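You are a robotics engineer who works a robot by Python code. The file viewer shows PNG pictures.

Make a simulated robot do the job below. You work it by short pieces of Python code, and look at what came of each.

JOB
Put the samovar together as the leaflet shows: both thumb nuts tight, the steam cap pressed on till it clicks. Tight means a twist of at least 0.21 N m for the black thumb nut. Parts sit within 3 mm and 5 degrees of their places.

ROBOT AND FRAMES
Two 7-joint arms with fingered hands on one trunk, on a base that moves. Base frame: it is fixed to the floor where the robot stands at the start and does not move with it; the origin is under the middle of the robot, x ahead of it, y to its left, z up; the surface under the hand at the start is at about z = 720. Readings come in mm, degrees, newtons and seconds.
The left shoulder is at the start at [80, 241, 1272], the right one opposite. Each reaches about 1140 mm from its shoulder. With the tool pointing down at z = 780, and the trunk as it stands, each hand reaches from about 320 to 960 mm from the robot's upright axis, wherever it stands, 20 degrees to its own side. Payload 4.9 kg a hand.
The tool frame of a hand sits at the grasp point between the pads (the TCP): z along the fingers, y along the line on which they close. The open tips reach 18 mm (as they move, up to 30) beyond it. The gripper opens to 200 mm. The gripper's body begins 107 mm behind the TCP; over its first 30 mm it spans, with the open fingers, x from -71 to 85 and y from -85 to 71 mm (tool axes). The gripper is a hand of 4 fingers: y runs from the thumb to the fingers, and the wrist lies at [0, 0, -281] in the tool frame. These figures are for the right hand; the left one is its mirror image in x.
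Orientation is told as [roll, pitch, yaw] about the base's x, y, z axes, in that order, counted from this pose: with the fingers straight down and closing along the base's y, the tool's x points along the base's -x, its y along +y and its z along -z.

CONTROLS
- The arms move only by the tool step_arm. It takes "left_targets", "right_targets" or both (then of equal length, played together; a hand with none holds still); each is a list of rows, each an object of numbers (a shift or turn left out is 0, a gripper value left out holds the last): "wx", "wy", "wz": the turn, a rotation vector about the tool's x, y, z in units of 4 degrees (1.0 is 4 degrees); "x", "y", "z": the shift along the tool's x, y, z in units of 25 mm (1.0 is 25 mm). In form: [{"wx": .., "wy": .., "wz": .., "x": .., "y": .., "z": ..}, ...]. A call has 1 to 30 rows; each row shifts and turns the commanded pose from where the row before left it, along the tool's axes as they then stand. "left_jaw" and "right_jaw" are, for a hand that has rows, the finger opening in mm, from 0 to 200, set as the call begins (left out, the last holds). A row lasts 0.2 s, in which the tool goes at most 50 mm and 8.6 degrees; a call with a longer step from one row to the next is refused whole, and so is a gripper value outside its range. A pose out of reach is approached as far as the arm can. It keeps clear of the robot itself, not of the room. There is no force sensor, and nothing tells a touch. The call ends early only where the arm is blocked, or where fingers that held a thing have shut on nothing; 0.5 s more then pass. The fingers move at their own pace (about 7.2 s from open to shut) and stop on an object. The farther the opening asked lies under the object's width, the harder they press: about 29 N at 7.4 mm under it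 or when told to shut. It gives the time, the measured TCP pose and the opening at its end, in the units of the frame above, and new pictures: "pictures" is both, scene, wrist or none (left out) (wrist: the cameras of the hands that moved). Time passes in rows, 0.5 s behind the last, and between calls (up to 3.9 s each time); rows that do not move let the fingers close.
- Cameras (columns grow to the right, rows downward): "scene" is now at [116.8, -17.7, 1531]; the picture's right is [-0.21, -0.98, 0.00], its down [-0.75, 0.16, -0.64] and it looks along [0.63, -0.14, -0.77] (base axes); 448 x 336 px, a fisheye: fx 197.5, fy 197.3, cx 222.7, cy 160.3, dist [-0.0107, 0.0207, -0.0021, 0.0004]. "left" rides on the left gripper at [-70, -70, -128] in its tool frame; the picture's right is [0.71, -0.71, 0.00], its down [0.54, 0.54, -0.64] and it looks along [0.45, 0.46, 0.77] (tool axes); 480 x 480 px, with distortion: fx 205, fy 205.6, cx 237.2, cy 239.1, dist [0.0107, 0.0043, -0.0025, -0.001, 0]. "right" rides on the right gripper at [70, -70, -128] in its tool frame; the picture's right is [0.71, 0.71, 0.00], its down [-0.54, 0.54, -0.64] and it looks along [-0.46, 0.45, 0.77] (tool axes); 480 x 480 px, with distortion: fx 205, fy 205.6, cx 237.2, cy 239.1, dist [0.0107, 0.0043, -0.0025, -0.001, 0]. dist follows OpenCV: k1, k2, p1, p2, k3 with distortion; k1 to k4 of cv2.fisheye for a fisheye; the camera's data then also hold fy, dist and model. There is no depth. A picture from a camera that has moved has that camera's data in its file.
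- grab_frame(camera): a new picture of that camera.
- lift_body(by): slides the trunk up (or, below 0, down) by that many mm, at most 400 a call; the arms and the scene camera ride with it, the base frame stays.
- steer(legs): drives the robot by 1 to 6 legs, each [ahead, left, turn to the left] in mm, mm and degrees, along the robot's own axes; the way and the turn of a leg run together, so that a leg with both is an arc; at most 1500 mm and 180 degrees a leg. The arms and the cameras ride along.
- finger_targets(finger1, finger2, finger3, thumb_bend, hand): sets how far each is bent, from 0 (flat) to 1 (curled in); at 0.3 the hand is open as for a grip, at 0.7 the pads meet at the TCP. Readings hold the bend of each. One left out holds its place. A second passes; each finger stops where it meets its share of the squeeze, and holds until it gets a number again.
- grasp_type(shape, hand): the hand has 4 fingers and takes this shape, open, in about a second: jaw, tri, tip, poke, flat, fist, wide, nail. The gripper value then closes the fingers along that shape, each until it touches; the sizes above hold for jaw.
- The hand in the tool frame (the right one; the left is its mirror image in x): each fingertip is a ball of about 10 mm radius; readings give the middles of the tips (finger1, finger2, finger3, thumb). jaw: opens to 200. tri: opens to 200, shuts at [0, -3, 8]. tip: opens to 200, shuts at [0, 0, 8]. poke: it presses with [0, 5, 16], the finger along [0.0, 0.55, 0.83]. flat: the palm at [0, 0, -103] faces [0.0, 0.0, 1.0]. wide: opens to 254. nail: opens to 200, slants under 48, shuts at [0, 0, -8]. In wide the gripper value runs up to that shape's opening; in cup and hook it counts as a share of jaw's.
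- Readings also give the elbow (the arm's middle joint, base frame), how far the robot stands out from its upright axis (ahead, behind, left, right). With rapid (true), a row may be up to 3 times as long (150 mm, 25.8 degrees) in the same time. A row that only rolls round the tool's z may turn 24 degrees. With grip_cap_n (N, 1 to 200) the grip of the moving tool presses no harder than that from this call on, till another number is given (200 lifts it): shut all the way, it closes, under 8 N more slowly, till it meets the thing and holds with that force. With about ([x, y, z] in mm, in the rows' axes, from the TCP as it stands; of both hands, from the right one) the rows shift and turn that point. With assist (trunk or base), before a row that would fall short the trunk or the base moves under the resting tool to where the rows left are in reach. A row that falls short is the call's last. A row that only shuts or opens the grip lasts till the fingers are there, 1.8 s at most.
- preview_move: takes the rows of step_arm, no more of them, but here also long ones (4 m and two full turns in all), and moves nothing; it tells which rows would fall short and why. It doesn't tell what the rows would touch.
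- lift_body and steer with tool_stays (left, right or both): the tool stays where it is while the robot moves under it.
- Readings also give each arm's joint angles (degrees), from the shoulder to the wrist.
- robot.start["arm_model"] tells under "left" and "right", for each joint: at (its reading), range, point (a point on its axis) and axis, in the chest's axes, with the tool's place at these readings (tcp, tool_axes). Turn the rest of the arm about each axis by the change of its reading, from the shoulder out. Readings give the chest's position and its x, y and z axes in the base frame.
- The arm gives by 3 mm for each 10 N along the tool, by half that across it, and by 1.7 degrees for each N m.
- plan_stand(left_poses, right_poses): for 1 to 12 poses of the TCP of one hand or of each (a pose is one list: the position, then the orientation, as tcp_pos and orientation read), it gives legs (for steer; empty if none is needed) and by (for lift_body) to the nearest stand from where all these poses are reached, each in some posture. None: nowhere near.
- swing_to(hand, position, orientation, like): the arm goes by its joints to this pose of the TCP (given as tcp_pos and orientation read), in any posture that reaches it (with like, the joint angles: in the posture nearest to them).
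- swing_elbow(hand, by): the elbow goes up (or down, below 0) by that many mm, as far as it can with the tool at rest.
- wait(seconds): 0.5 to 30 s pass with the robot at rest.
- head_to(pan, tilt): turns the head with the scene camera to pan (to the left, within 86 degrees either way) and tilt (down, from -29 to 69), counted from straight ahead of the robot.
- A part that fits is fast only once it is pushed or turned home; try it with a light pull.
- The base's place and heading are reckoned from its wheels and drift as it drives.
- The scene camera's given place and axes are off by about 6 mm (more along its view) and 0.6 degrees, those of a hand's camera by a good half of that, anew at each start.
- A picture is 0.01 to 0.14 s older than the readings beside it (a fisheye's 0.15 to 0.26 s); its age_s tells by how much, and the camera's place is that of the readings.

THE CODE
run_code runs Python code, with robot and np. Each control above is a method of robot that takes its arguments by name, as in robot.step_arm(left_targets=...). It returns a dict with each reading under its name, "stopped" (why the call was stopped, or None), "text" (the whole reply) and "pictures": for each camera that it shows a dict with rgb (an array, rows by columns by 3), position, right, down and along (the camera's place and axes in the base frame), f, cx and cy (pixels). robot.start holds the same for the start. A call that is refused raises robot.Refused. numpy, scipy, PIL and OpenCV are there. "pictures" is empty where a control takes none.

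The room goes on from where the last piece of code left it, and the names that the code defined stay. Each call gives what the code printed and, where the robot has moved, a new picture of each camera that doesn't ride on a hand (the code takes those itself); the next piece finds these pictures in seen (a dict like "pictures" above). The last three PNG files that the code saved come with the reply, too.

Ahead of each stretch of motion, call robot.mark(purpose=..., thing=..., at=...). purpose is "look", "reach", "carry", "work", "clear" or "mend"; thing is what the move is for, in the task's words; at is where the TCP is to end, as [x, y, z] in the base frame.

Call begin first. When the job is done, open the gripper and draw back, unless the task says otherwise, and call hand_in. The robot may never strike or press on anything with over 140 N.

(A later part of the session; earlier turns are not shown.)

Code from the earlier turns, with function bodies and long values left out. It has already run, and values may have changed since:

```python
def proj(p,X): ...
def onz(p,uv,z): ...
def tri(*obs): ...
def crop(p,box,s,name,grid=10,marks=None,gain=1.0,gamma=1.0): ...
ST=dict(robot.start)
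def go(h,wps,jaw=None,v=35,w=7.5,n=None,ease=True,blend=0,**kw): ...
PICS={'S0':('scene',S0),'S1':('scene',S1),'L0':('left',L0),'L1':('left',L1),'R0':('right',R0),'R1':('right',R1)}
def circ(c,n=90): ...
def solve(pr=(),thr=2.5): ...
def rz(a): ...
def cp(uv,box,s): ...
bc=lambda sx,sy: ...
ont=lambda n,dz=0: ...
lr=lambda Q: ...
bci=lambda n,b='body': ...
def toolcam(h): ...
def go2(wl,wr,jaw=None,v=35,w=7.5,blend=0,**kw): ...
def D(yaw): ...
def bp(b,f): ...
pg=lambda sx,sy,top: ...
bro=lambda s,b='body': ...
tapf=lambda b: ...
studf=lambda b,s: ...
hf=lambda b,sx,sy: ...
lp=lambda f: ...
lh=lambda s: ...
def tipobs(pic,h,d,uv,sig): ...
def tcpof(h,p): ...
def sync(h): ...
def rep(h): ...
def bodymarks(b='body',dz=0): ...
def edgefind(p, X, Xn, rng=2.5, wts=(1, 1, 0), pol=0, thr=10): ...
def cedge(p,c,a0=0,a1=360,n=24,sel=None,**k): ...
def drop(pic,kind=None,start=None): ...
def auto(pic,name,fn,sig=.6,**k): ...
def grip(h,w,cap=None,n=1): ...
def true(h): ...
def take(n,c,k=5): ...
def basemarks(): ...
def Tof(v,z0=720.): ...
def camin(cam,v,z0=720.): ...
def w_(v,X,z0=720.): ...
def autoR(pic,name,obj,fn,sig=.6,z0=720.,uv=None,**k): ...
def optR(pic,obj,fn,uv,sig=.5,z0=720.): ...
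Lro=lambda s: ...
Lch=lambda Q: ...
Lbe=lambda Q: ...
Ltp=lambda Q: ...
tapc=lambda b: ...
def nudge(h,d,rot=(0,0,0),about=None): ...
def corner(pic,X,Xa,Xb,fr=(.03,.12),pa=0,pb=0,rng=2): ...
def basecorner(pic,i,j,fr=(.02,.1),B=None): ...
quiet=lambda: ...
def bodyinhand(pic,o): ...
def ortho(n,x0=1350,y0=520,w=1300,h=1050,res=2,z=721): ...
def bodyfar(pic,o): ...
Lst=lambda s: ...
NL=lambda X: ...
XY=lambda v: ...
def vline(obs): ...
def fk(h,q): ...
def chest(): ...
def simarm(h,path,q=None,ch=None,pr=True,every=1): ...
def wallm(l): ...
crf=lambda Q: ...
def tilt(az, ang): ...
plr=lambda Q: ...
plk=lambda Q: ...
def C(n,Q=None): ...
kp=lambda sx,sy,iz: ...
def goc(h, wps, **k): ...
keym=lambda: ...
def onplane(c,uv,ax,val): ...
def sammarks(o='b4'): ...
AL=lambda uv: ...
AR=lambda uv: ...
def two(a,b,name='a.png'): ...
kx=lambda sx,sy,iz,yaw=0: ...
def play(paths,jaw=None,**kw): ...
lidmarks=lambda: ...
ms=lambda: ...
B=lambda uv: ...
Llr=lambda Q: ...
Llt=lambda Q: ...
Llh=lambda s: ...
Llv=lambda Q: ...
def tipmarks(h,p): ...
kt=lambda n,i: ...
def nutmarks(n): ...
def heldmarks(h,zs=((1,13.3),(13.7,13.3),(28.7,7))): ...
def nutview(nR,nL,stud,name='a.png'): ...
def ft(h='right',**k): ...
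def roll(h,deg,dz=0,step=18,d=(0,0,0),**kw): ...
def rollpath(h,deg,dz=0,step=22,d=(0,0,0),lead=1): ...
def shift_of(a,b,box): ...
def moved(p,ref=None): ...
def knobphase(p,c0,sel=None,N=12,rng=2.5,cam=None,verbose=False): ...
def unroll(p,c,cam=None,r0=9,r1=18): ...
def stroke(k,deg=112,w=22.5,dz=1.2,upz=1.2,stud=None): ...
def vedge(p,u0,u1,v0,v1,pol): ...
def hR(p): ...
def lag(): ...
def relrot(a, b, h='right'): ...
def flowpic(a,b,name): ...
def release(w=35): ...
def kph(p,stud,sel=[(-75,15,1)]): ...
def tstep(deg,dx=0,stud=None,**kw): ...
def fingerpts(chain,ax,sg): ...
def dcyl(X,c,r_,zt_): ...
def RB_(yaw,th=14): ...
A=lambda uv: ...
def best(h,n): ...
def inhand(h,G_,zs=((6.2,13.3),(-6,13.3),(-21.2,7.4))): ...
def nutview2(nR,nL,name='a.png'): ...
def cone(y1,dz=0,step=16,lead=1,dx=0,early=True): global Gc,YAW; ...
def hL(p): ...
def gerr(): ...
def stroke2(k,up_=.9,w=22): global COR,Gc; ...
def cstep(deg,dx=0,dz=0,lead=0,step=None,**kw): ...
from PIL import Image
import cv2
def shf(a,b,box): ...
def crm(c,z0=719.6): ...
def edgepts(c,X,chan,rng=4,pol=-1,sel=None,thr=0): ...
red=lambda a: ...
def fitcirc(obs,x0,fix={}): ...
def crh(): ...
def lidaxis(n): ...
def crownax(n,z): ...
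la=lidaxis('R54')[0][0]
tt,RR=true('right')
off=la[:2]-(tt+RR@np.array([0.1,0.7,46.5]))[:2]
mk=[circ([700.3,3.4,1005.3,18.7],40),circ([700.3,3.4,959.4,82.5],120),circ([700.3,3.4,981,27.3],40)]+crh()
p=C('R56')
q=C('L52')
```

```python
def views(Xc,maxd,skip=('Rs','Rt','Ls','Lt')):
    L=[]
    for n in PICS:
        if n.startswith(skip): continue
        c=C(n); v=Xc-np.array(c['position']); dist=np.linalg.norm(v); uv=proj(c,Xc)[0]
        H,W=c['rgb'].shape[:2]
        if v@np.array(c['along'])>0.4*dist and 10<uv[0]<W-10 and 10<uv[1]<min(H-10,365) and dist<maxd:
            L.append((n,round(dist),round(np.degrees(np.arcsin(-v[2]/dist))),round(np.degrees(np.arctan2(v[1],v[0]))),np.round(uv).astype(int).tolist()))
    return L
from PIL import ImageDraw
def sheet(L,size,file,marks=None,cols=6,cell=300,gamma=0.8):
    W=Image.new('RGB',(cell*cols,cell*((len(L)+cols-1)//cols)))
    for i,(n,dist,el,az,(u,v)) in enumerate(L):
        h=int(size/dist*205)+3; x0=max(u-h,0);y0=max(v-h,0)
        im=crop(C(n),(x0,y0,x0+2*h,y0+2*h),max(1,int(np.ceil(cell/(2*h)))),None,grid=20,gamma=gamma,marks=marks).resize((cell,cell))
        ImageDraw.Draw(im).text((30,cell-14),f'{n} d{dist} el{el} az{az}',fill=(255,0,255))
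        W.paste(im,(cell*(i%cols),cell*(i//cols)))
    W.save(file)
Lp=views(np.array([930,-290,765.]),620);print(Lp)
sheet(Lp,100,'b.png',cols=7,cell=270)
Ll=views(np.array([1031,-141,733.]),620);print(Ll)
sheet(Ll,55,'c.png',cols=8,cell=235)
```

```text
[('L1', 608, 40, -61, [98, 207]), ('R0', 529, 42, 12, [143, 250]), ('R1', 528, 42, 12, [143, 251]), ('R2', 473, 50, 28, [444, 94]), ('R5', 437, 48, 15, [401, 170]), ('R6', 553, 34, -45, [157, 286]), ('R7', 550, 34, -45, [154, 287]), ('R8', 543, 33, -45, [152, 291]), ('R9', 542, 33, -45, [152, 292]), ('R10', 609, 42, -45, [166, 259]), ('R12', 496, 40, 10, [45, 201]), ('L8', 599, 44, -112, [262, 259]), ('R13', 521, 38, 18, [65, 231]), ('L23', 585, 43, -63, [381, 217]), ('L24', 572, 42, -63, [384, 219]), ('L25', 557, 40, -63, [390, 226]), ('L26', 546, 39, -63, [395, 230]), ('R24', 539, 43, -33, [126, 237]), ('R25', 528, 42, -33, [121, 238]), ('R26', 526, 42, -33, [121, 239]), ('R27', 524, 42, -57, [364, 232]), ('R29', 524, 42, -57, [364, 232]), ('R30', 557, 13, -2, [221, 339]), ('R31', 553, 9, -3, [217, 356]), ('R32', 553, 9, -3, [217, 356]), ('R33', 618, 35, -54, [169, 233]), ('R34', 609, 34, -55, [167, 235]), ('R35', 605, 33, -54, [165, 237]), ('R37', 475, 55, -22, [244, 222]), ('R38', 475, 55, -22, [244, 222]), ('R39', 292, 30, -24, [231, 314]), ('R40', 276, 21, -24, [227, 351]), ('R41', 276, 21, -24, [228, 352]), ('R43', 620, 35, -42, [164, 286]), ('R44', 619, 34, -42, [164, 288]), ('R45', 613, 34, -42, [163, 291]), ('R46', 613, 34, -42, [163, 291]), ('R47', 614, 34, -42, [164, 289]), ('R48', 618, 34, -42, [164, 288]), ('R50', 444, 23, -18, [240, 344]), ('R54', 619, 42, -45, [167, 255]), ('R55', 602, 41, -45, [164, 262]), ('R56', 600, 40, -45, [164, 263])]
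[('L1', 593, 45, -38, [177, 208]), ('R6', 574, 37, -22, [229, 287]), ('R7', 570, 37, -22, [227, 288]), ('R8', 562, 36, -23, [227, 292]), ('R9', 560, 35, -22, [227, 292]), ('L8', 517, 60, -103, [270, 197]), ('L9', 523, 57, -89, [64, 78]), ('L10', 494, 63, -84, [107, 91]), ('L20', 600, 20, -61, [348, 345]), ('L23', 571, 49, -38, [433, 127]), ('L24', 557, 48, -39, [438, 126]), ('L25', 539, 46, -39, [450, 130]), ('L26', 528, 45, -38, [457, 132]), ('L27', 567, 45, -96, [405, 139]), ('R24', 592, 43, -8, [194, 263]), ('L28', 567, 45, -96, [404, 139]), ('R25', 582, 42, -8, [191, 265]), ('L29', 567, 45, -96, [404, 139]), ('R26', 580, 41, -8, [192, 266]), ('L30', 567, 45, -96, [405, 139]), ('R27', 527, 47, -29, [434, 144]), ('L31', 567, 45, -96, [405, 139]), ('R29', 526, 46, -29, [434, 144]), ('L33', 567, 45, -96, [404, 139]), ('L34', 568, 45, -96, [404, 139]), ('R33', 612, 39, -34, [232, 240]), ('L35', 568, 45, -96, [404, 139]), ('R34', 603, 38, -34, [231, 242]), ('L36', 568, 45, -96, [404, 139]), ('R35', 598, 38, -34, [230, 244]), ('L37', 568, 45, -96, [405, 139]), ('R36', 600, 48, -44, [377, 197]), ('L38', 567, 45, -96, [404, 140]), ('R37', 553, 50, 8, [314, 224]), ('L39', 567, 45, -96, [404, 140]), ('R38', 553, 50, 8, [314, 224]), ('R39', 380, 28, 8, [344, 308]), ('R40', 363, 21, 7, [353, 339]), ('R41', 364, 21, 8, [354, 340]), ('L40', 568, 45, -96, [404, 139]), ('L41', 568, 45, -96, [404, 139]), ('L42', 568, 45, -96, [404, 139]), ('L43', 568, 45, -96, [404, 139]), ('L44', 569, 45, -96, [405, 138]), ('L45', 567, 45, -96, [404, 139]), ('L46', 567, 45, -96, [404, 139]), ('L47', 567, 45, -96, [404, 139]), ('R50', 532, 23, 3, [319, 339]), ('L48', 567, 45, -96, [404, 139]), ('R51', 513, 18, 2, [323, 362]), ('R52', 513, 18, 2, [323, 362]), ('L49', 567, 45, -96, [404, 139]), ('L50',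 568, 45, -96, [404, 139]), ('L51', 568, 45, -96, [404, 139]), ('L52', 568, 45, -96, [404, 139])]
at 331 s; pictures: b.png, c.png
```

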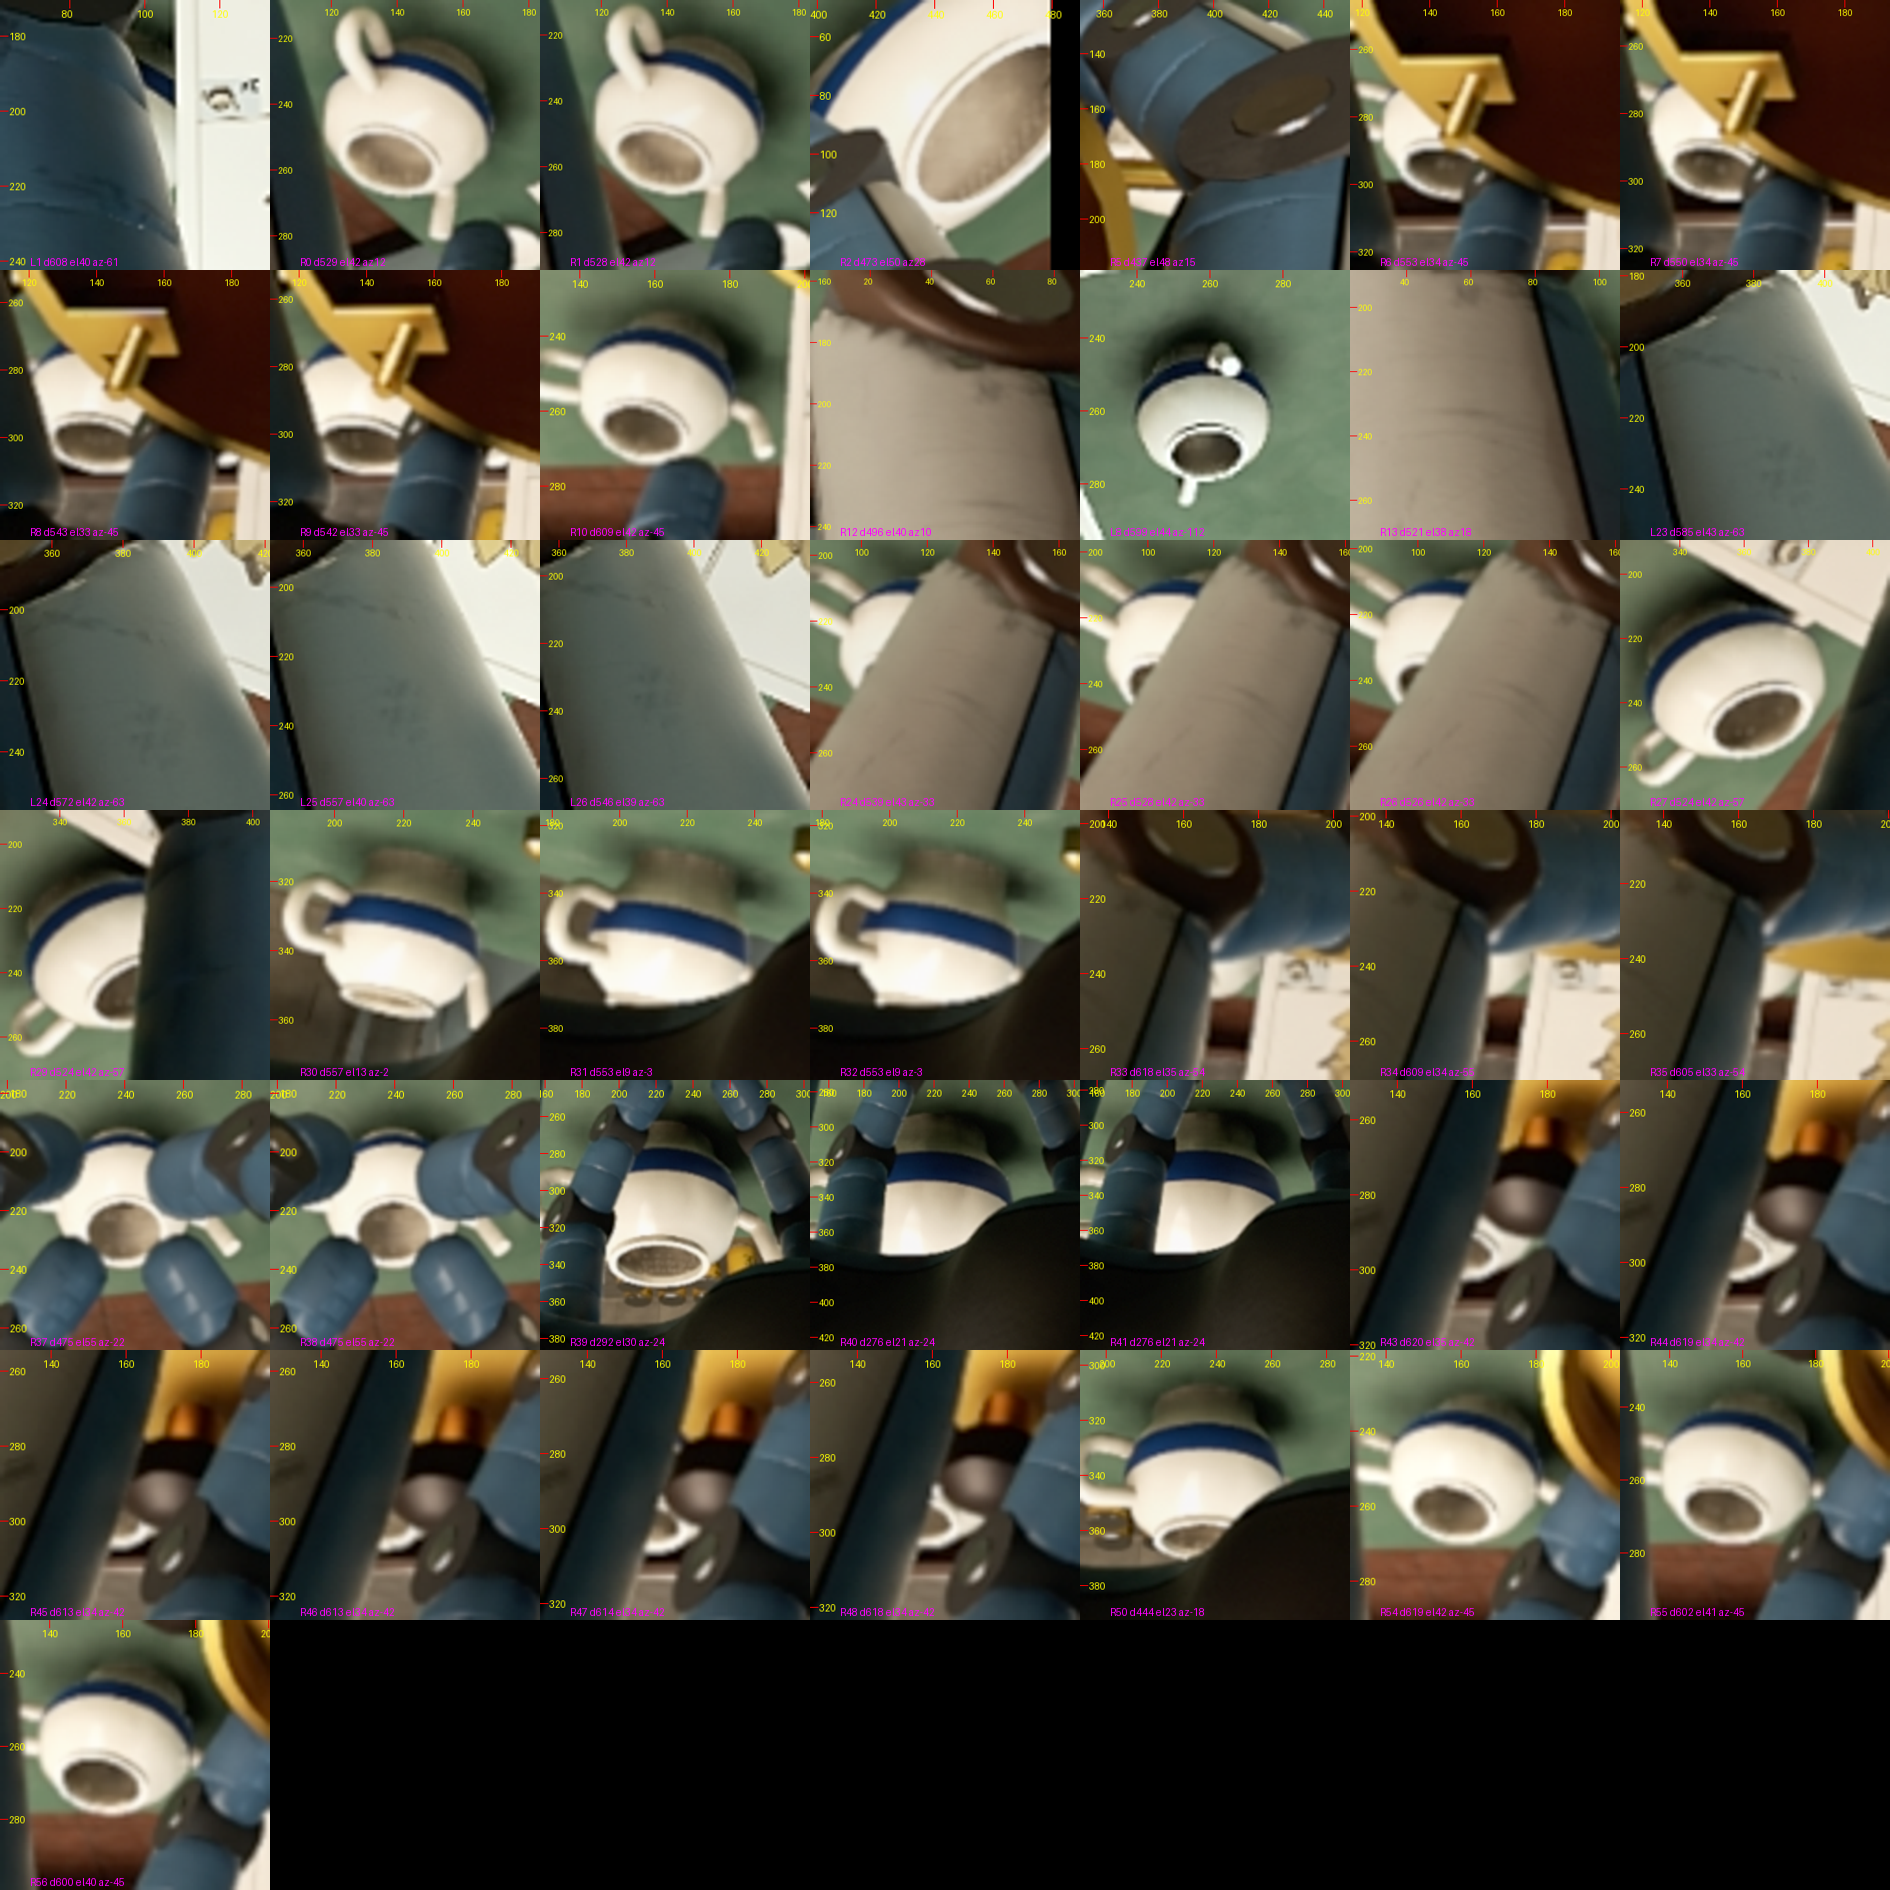

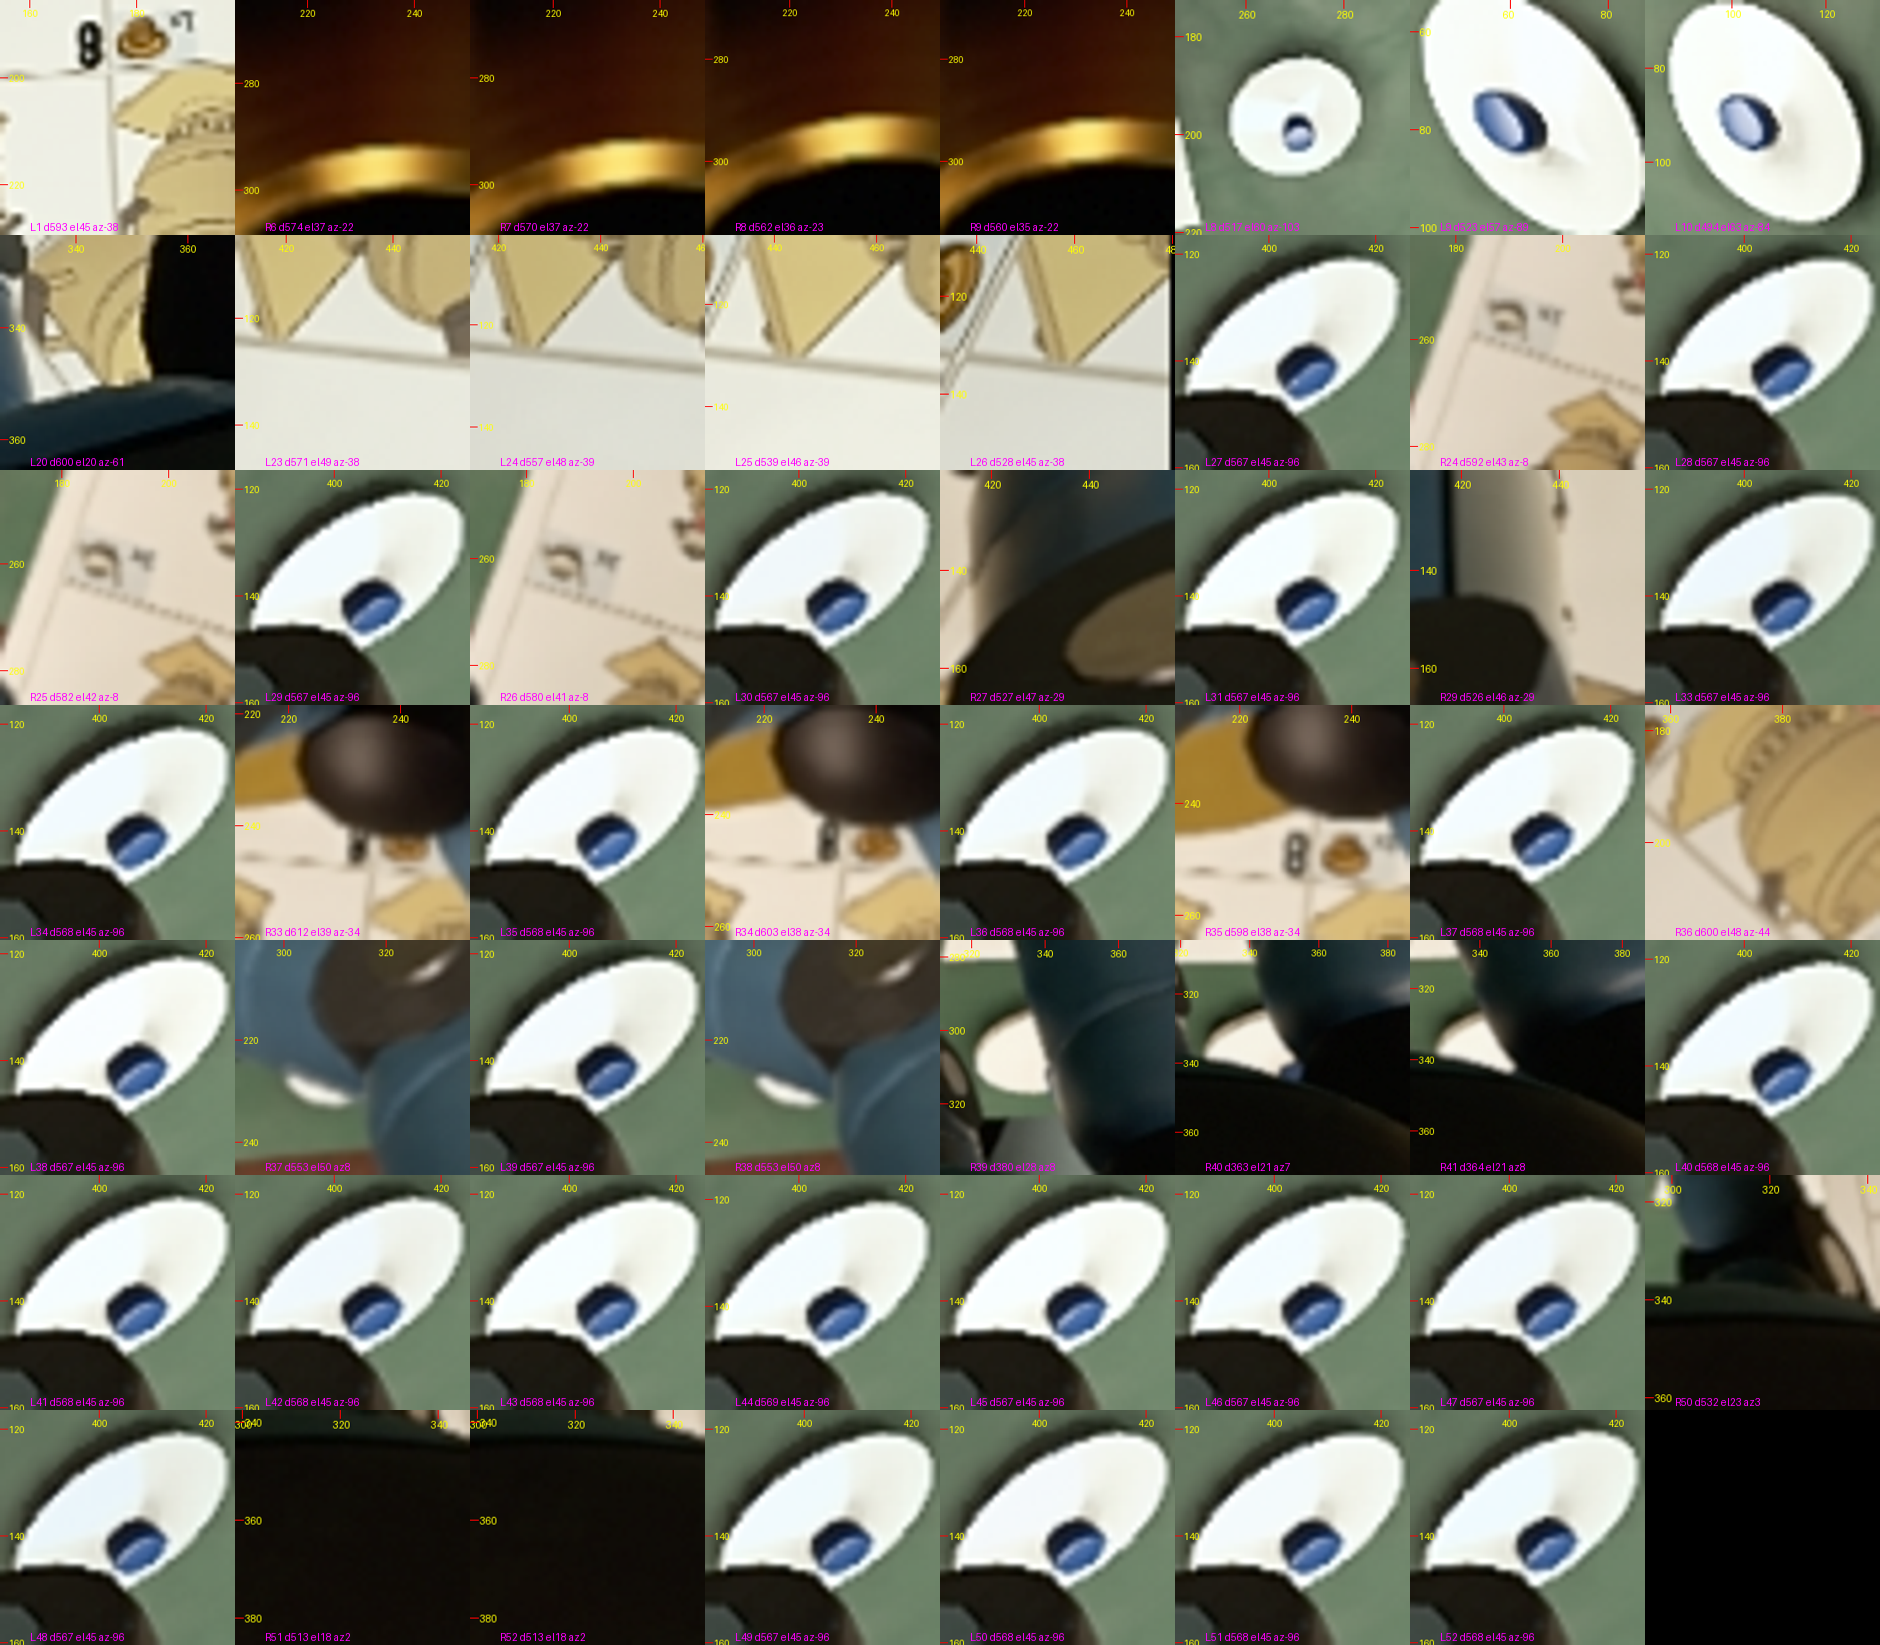

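```python
m0=tri((C('R38'),(239.5,227.3)),(C('L8'),(258.5,271.5)),(C('R39'),(222,338.5)),(C('R0'),(137.7,258.5)))
print(m0)
m0=m0[0] if isinstance(m0,tuple) else m0
gry=lambda a:a.mean(2)
x0=[m0[0],m0[1],m0[2],26.5]
for it in range(2):
    obs=[]
    for n in ['R0','R10','L8','R38','R39','R27','R56','R55']:
        c=C(n); uv=edgepts(c,circ(x0,40),gry,rng=2,pol=1,thr=15); obs.append((c,uv))
    x0,e=fitcirc(obs,x0); print(x0,e)
mouth=x0
for (c,uv),n in zip(obs,['R0','R10','L8','R38','R39','R27','R56','R55']): print(n,fitcirc([(c,uv)],x0,{2:x0[2]}))
def potm(c,z0=719.6): return [circ([*c,z0,33],40),circ([*c,z0+12,33],40),circ([*c,z0+52,55],60),circ([*c,z0+mouth[2]-719.6,30],40)]
sheet([l for l in Lp if l[0] in('R0','R10','L8','R30','R39','R50','R32','R38')],105,'a.png',marks=potm(mouth[:2]),cols=4,cell=470,gamma=0.9)
```

```text
(array([ 913.3, -293.7,  803.8]), array([1.2, 1.6, 0.6, 2.7]))
[ 912.7 -294.6  804.4   25.4] 0.8516261128202487
[ 912.5 -294.6  804.6   25.2] 0.8979958709179972
R0 (array([ 913.3, -294.6,  804.6,   25.3]), 0.47333399436847046)
R10 (array([ 910.9, -295.1,  804.6,   24.8]), 0.6058868501631238)
L8 (array([ 914. , -293.9,  804.6,   26.1]), 0.25456341221886447)
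R38 (array([ 911.8, -293.7,  804.6,   25.6]), 0.4103723440277598)
R39 (array([ 914.6, -295.4,  804.6,   25.5]), 0.681193054473507)
R27 (array([ 912.3, -293. ,  804.6,   25.2]), 0.5735294779787452)
R56 (array([ 912.9, -295.5,  804.6,   25. ]), 0.5104544327443108)
R55 (array([ 912.6, -295. ,  804.6,   25.1]), 0.4432003075076274)
at 331 s; pictures: a.png
```

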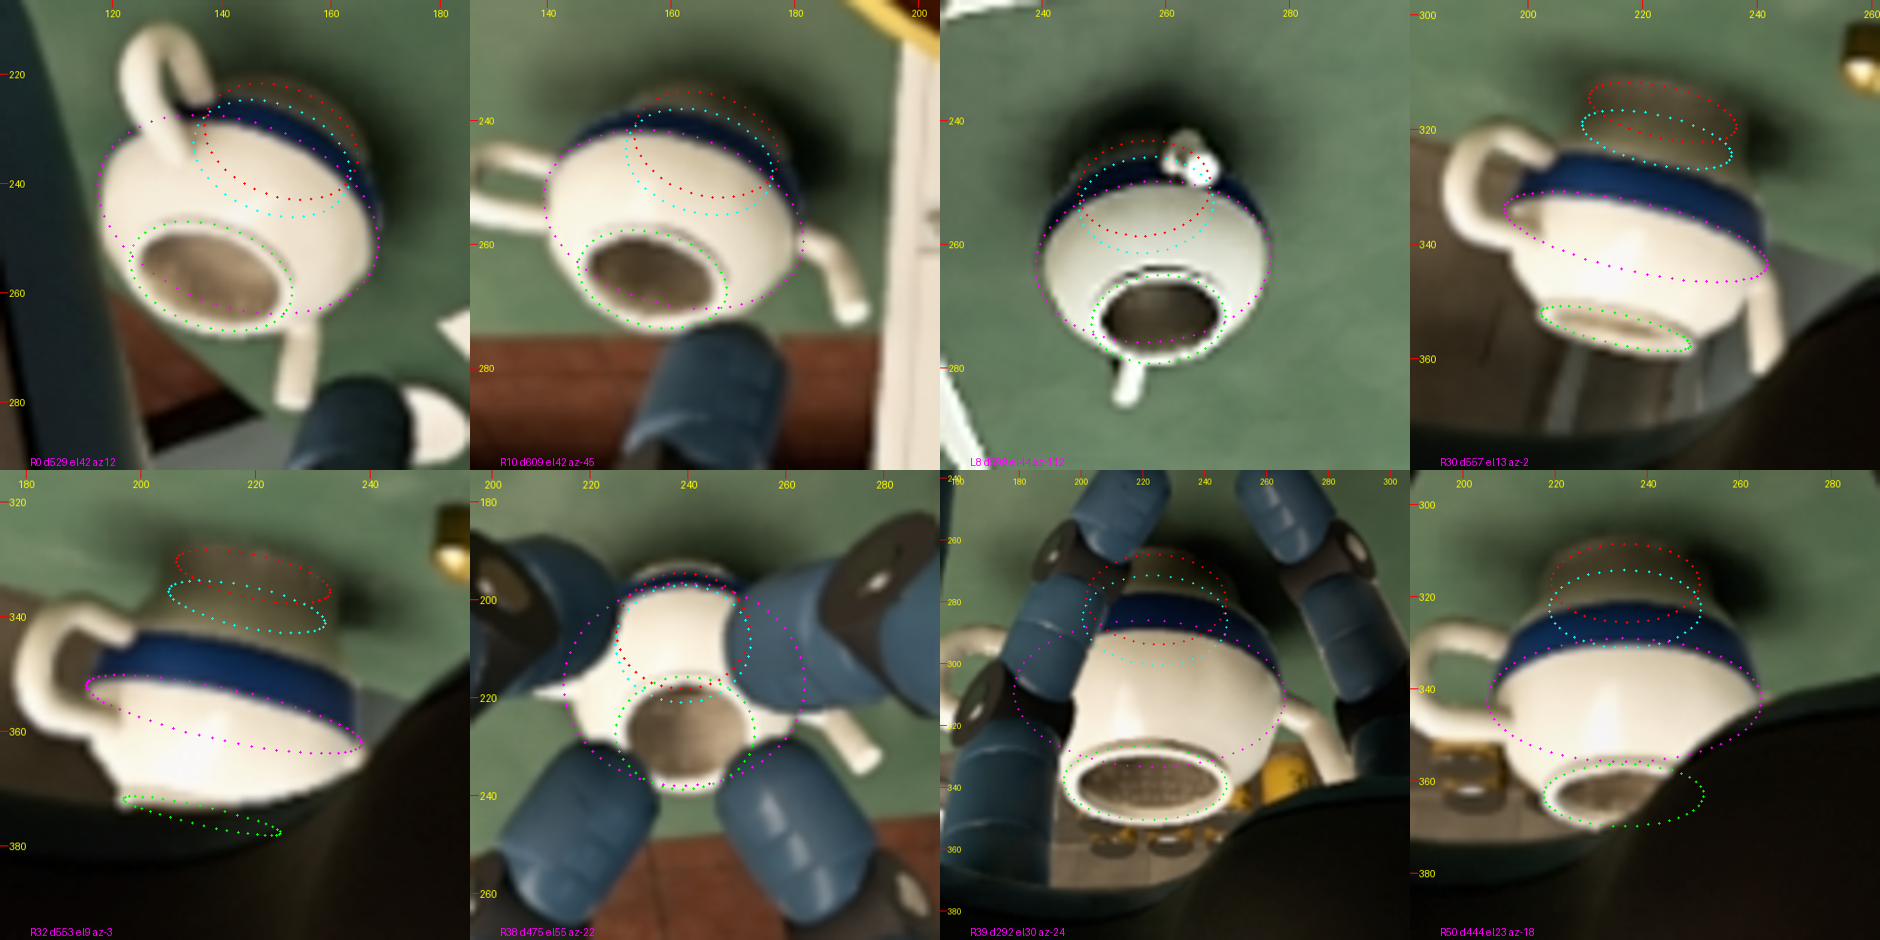

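```python
pc=np.array([913.0,-294.5])
def rect(c,org,ex,ey,xr,yr,s=4,gamma=1.0,grid=10):
    xs=np.arange(xr[0],xr[1],1/s); ys=np.arange(yr[1],yr[0],-1/s)
    X=np.array(org)+xs[None,:,None]*np.array(ex)+ys[:,None,None]*np.array(ey)
    uv=proj(c,X.reshape(-1,3)).reshape(len(ys),len(xs),2).astype(np.float32)
    im=cv2.remap(np.array(c['rgb']).astype(np.float32),uv[...,0],uv[...,1],cv2.INTER_CUBIC)
    im=Image.fromarray((255*np.clip(im/255,0,1)**gamma).astype(np.uint8)); d=ImageDraw.Draw(im)
    for x in range(int(np.ceil(xr[0]/grid))*grid,int(xr[1]),grid):
        d.text(((x-xr[0])*s-6,2),str(x),fill=(255,255,0))
        for y in range(int(np.ceil(yr[0]/grid))*grid,int(yr[1]),grid):
            px,py=(x-xr[0])*s,(yr[1]-y)*s; d.rectangle((px-1,py-1,px,py),fill=(255,0,0))
    for y in range(int(np.ceil(yr[0]/grid))*grid,int(yr[1]),grid): d.text((2,(yr[1]-y)*s-5),str(y),fill=(255,255,0))
    return im
def side(n,cen,z0,xr,yr,s=4,gamma=1.0):
    c=C(n); v=np.array(cen)-np.array(c['position'])[:2]; v/=np.linalg.norm(v)
    return rect(c,[*cen,z0],[v[1],-v[0],0],[0,0,1],xr,yr,s,gamma)
two(side('R30',pc,719.6,(-110,110),(-20,110),4),side('R32',pc,719.6,(-110,110),(-20,110),4),'a.png')
sp=tri((C('R10'),(189,271)),(C('R38'),(277.3,232.3)),(C('L8'),(266,247.5)),(C('R0'),(153.3,279.5)))
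print(sp); d=sp[0][:2]-pc; print(np.degrees(np.arctan2(d[1],d[0])),np.linalg.norm(d))
for z in (775,785): 
    hd=onz(C('L8'),(253.6,283),z)[:2]-np.array([914,-293.9]); print(np.degrees(np.arctan2(-hd[1],-hd[0])),np.linalg.norm(hd))
print(NL(np.array([*pc,0])),NL(np.array([1031,-141,0])))
for h in ('left','right'): print(h, {k:v for k,v in ST.items() if h in k and ('elbow' in k or 'joint' in k)})
print([k for k in ST.keys()])
```

```text
(array([ 967. , -229.6,  795.2]), array([3. , 2.6, 1.4, 0.2]))
50.20386297588995 84.4283353553435
52.3644849337027 87.44997194419156
50.31990109844505 74.72772225661427
[959.2  13.8   0. ] [1021.8  197.     0. ]
left {'left_joint angles': [48.6, 94.8, -92.9, 55.2, 107.3, -99.0, -171.4], 'left_elbow': [629.4, 369.4, 1305.2], "left joints allow a turn about the tool's z of": [0.0, -360.0]}
right {'right_joint angles': [-1.2, 89.6, -84.1, 87.2, 88.8, -95.6, 44.1], 'right_elbow': [512.3, -368.9, 1268.4], "right joints allow a turn about the tool's z of": [130.0, -210.0]}
['stopped', 'text', 'time_s', 'left_tcp_pos', 'left_orientation', 'left_gripper_width', 'left_shape', 'left_bend', 'left_fingertips', 'left_joint angles', 'left_elbow', 'right_tcp_pos', 'right_orientation', 'right_gripper_width', 'right_shape', 'right_bend', 'right_fingertips', 'right_joint angles', 'right_elbow', 'trunk travel left (down, up)', 'robot x, y, heading', 'stands out', 'chest position', 'chest axes', 'head pan, tilt', 'pictures', 'arm_model', "left joints allow a turn about the tool's z of", "right joints allow a turn about the tool's z of", 'left hand out of reach, approached as far as the arm can']
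at 331 s; pictures: a.png
```

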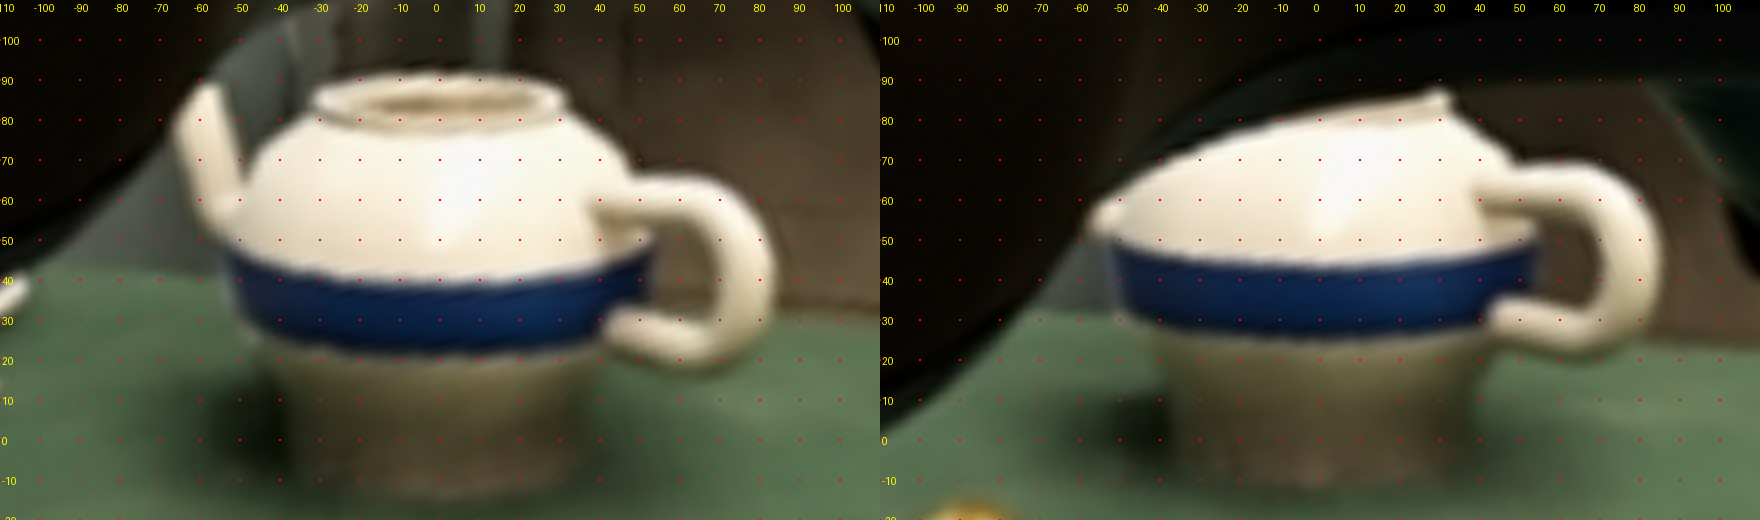

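```python
o=XY((772,135,721)); ey=XY((921,135,985))-o; ey/=np.linalg.norm(ey); ex=-(XY((772,235,721))-o)/100
ims=[rect(C(n),o,ex,ey,(-125,5),(0,220),4,0.9,grid=50) for n in ('R38','R39','R40')]
W=Image.new('RGB',(520*3,880))
for i,im in enumerate(ims): W.paste(im,(520*i,0))
W.save('a.png')
print(views(o+ex*-60+ey*50,420))
```

```text
[('R6', 391, 53, -26, [223, 227]), ('R7', 387, 53, -26, [221, 228]), ('R8', 377, 52, -27, [220, 232]), ('R9', 374, 51, -27, [220, 233]), ('L25', 401, 63, -64, [319, 153]), ('L26', 386, 62, -64, [322, 156]), ('R25', 416, 59, 2, [225, 207]), ('R26', 413, 58, 2, [225, 208]), ('R27', 381, 68, -46, [314, 135]), ('R29', 379, 67, -46, [314, 135]), ('R39', 222, 41, 44, [443, 180]), ('R50', 341, 31, 19, [366, 286]), ('R51', 315, 24, 18, [381, 318]), ('R52', 315, 24, 18, [381, 318])]
at 331 s; pictures: a.png
```

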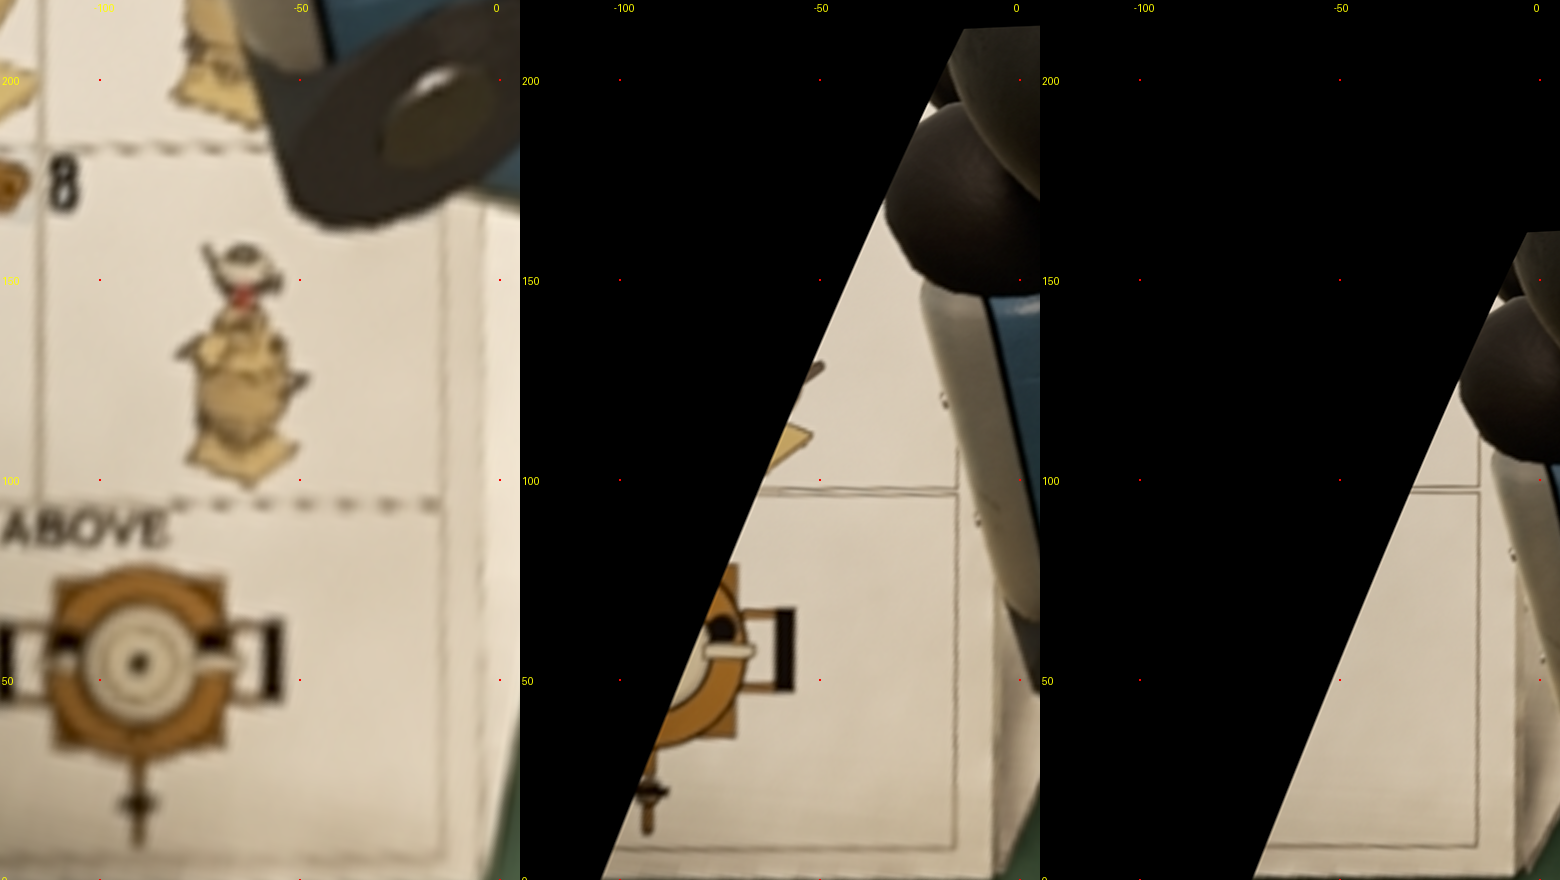

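```python
lc=np.array([1031.5,-140.5]); x0=[*lc,729.5,32.6]
for it in range(2):
    obs=[]
    for n in ['L8','L9','L10','L40','R39']:
        c=C(n); uv=edgepts(c,circ(x0,48),gry,rng=2.5,pol=-1,thr=25,sel=(lambda u:u[0]<333) if n=='R39' else (lambda u:u[1]<143) if n=='L40' else None); obs.append((c,uv))
    x0,e=fitcirc(obs,x0); print(x0,e)
lc=x0[:2]
ims=[side(n,lc,719.6,(-45,45),(-30,60),7,0.8) for n in ('L40','R40','R39','L9','L10','L8')]
W=Image.new('RGB',(630*3,630*2))
for i,im in enumerate(ims): W.paste(im,(630*(i%3),630*(i//3)))
W.save('a.png')
print([l for l in views(np.array([1031,-141,733.]),900) if l[2]<32])
```

```text
[1031.2 -141.8  728.7   32.3] 0.3353961019582261
[1031.1 -142.1  728.2   32.3] 0.338752592075231
[('L2', 629, 29, -63, [383, 288]), ('L3', 629, 29, -63, [383, 289]), ('L4', 630, 29, -63, [383, 289]), ('L5', 629, 29, -63, [383, 289]), ('L6', 629, 29, -63, [383, 289]), ('L15', 675, 27, -22, [229, 293]), ('L16', 665, 25, -22, [229, 300]), ('L17', 658, 24, -22, [228, 304]), ('L18', 654, 22, -21, [219, 290]), ('L19', 668, 24, -21, [219, 282]), ('L20', 600, 20, -61, [348, 345]), ('R30', 674, 14, 11, [274, 347]), ('R31', 669, 11, 11, [273, 361]), ('R32', 669, 11, 11, [273, 361]), ('R39', 380, 28, 8, [344, 308]), ('R40', 363, 21, 7, [353, 339]), ('R41', 364, 21, 8, [354, 340]), ('R50', 532, 23, 3, [319, 339]), ('R51', 513, 18, 2, [323, 362]), ('R52', 513, 18, 2, [323, 362])]
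at 331 s; pictures: a.png
```

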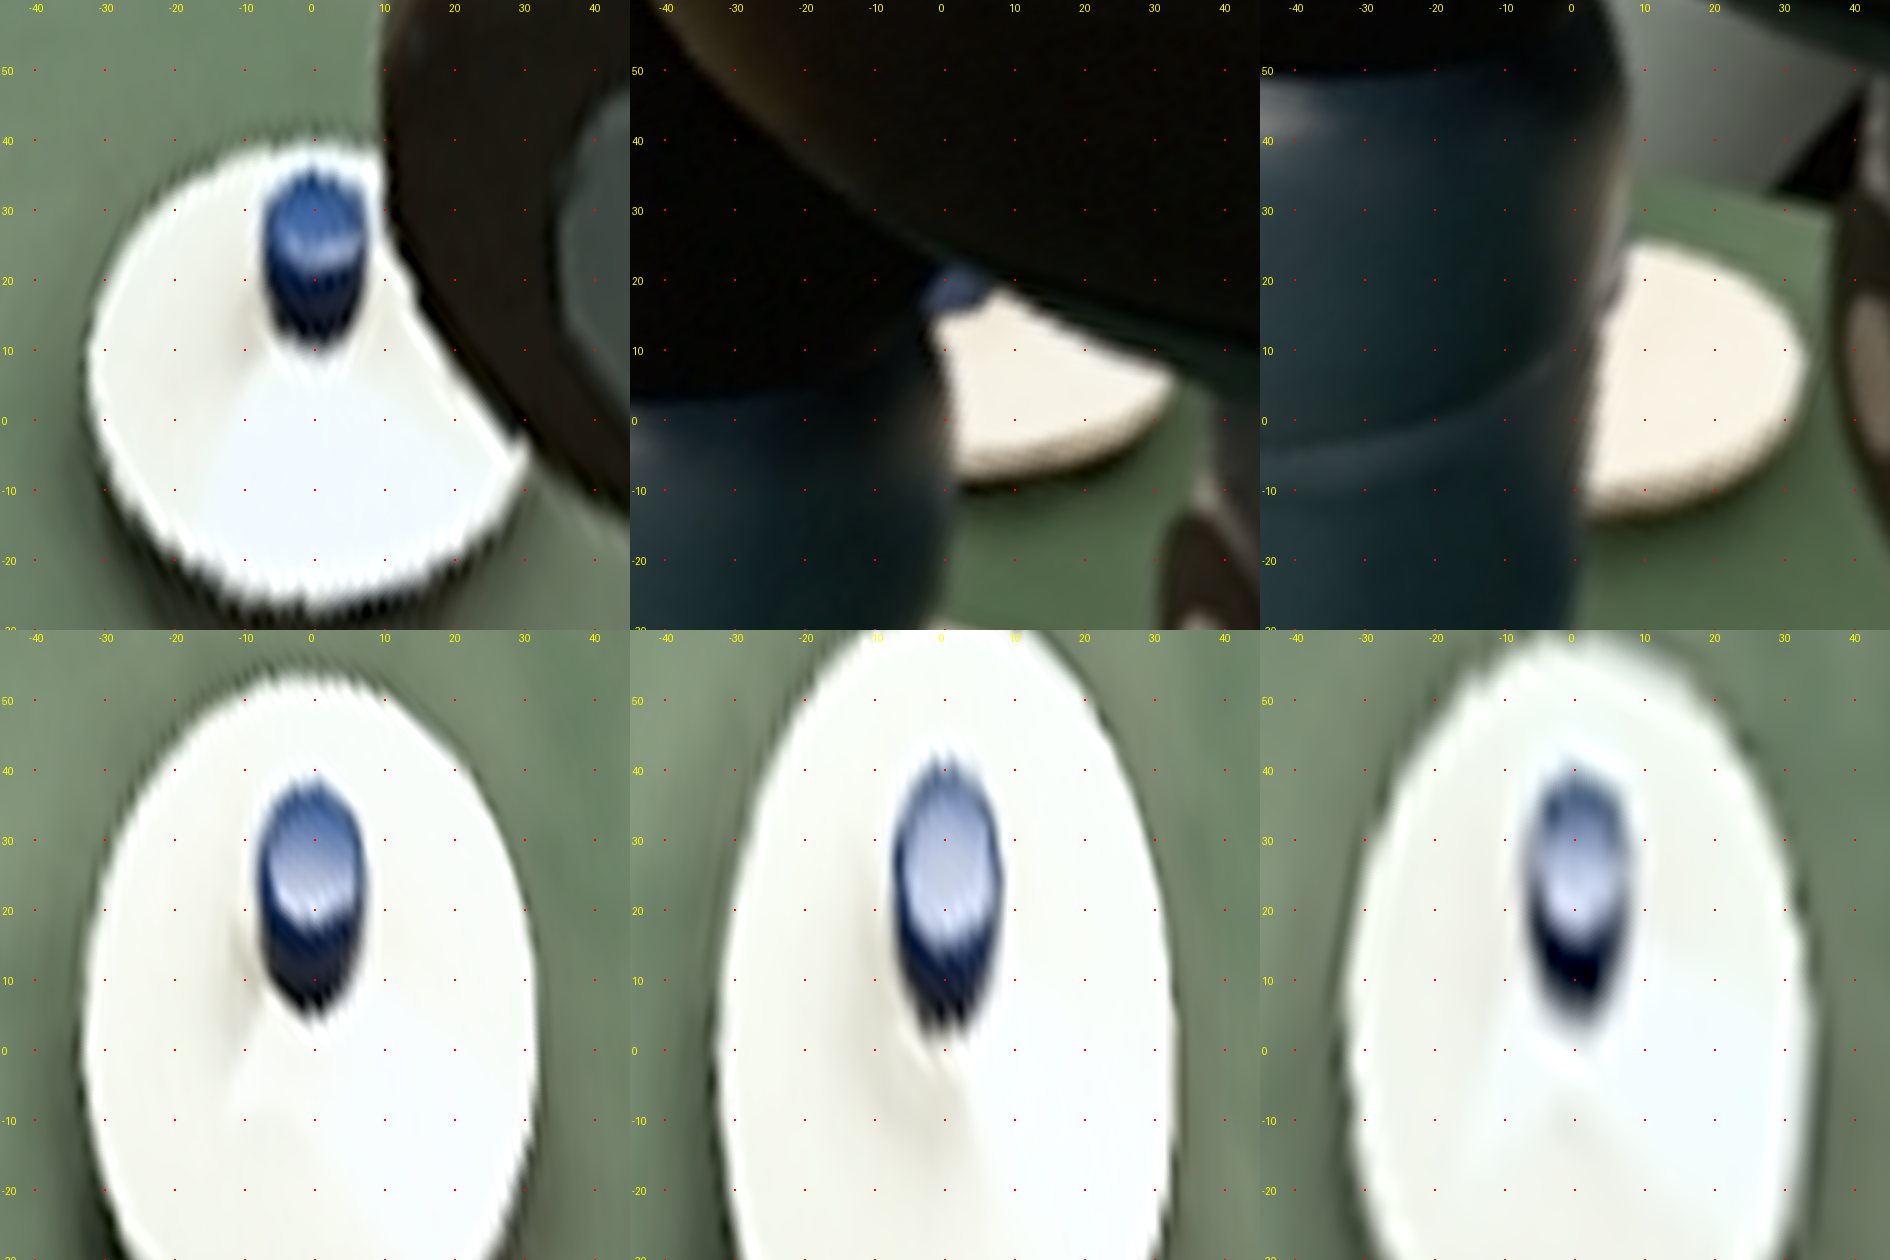

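```python
def seg(a,b,n=20): return np.linspace(XY(a),XY(b),n)
lm=[seg((921,135,985),(921,558,985)),seg((966,135,720),(966,558,720)),seg((921,135,985),(966,135,720)),seg((921,135,985),(772,135,720))]
two(crop(C('L8'),(0,0,480,480),2,None,marks=lm,grid=20),crop(C('L10'),(0,0,480,480),2,None,marks=lm,grid=20),'a.png')
two(crop(C('R40'),(280,120,480,360),4,None,marks=lm,grid=20),crop(C('L52'),(0,0,480,480),2,None,marks=lm,grid=20),'b.png')
print(ST['stands out'])
```

```text
[894.0, 300.0, 635.0, 318.0]
at 331 s; pictures: a.png, b.png
```

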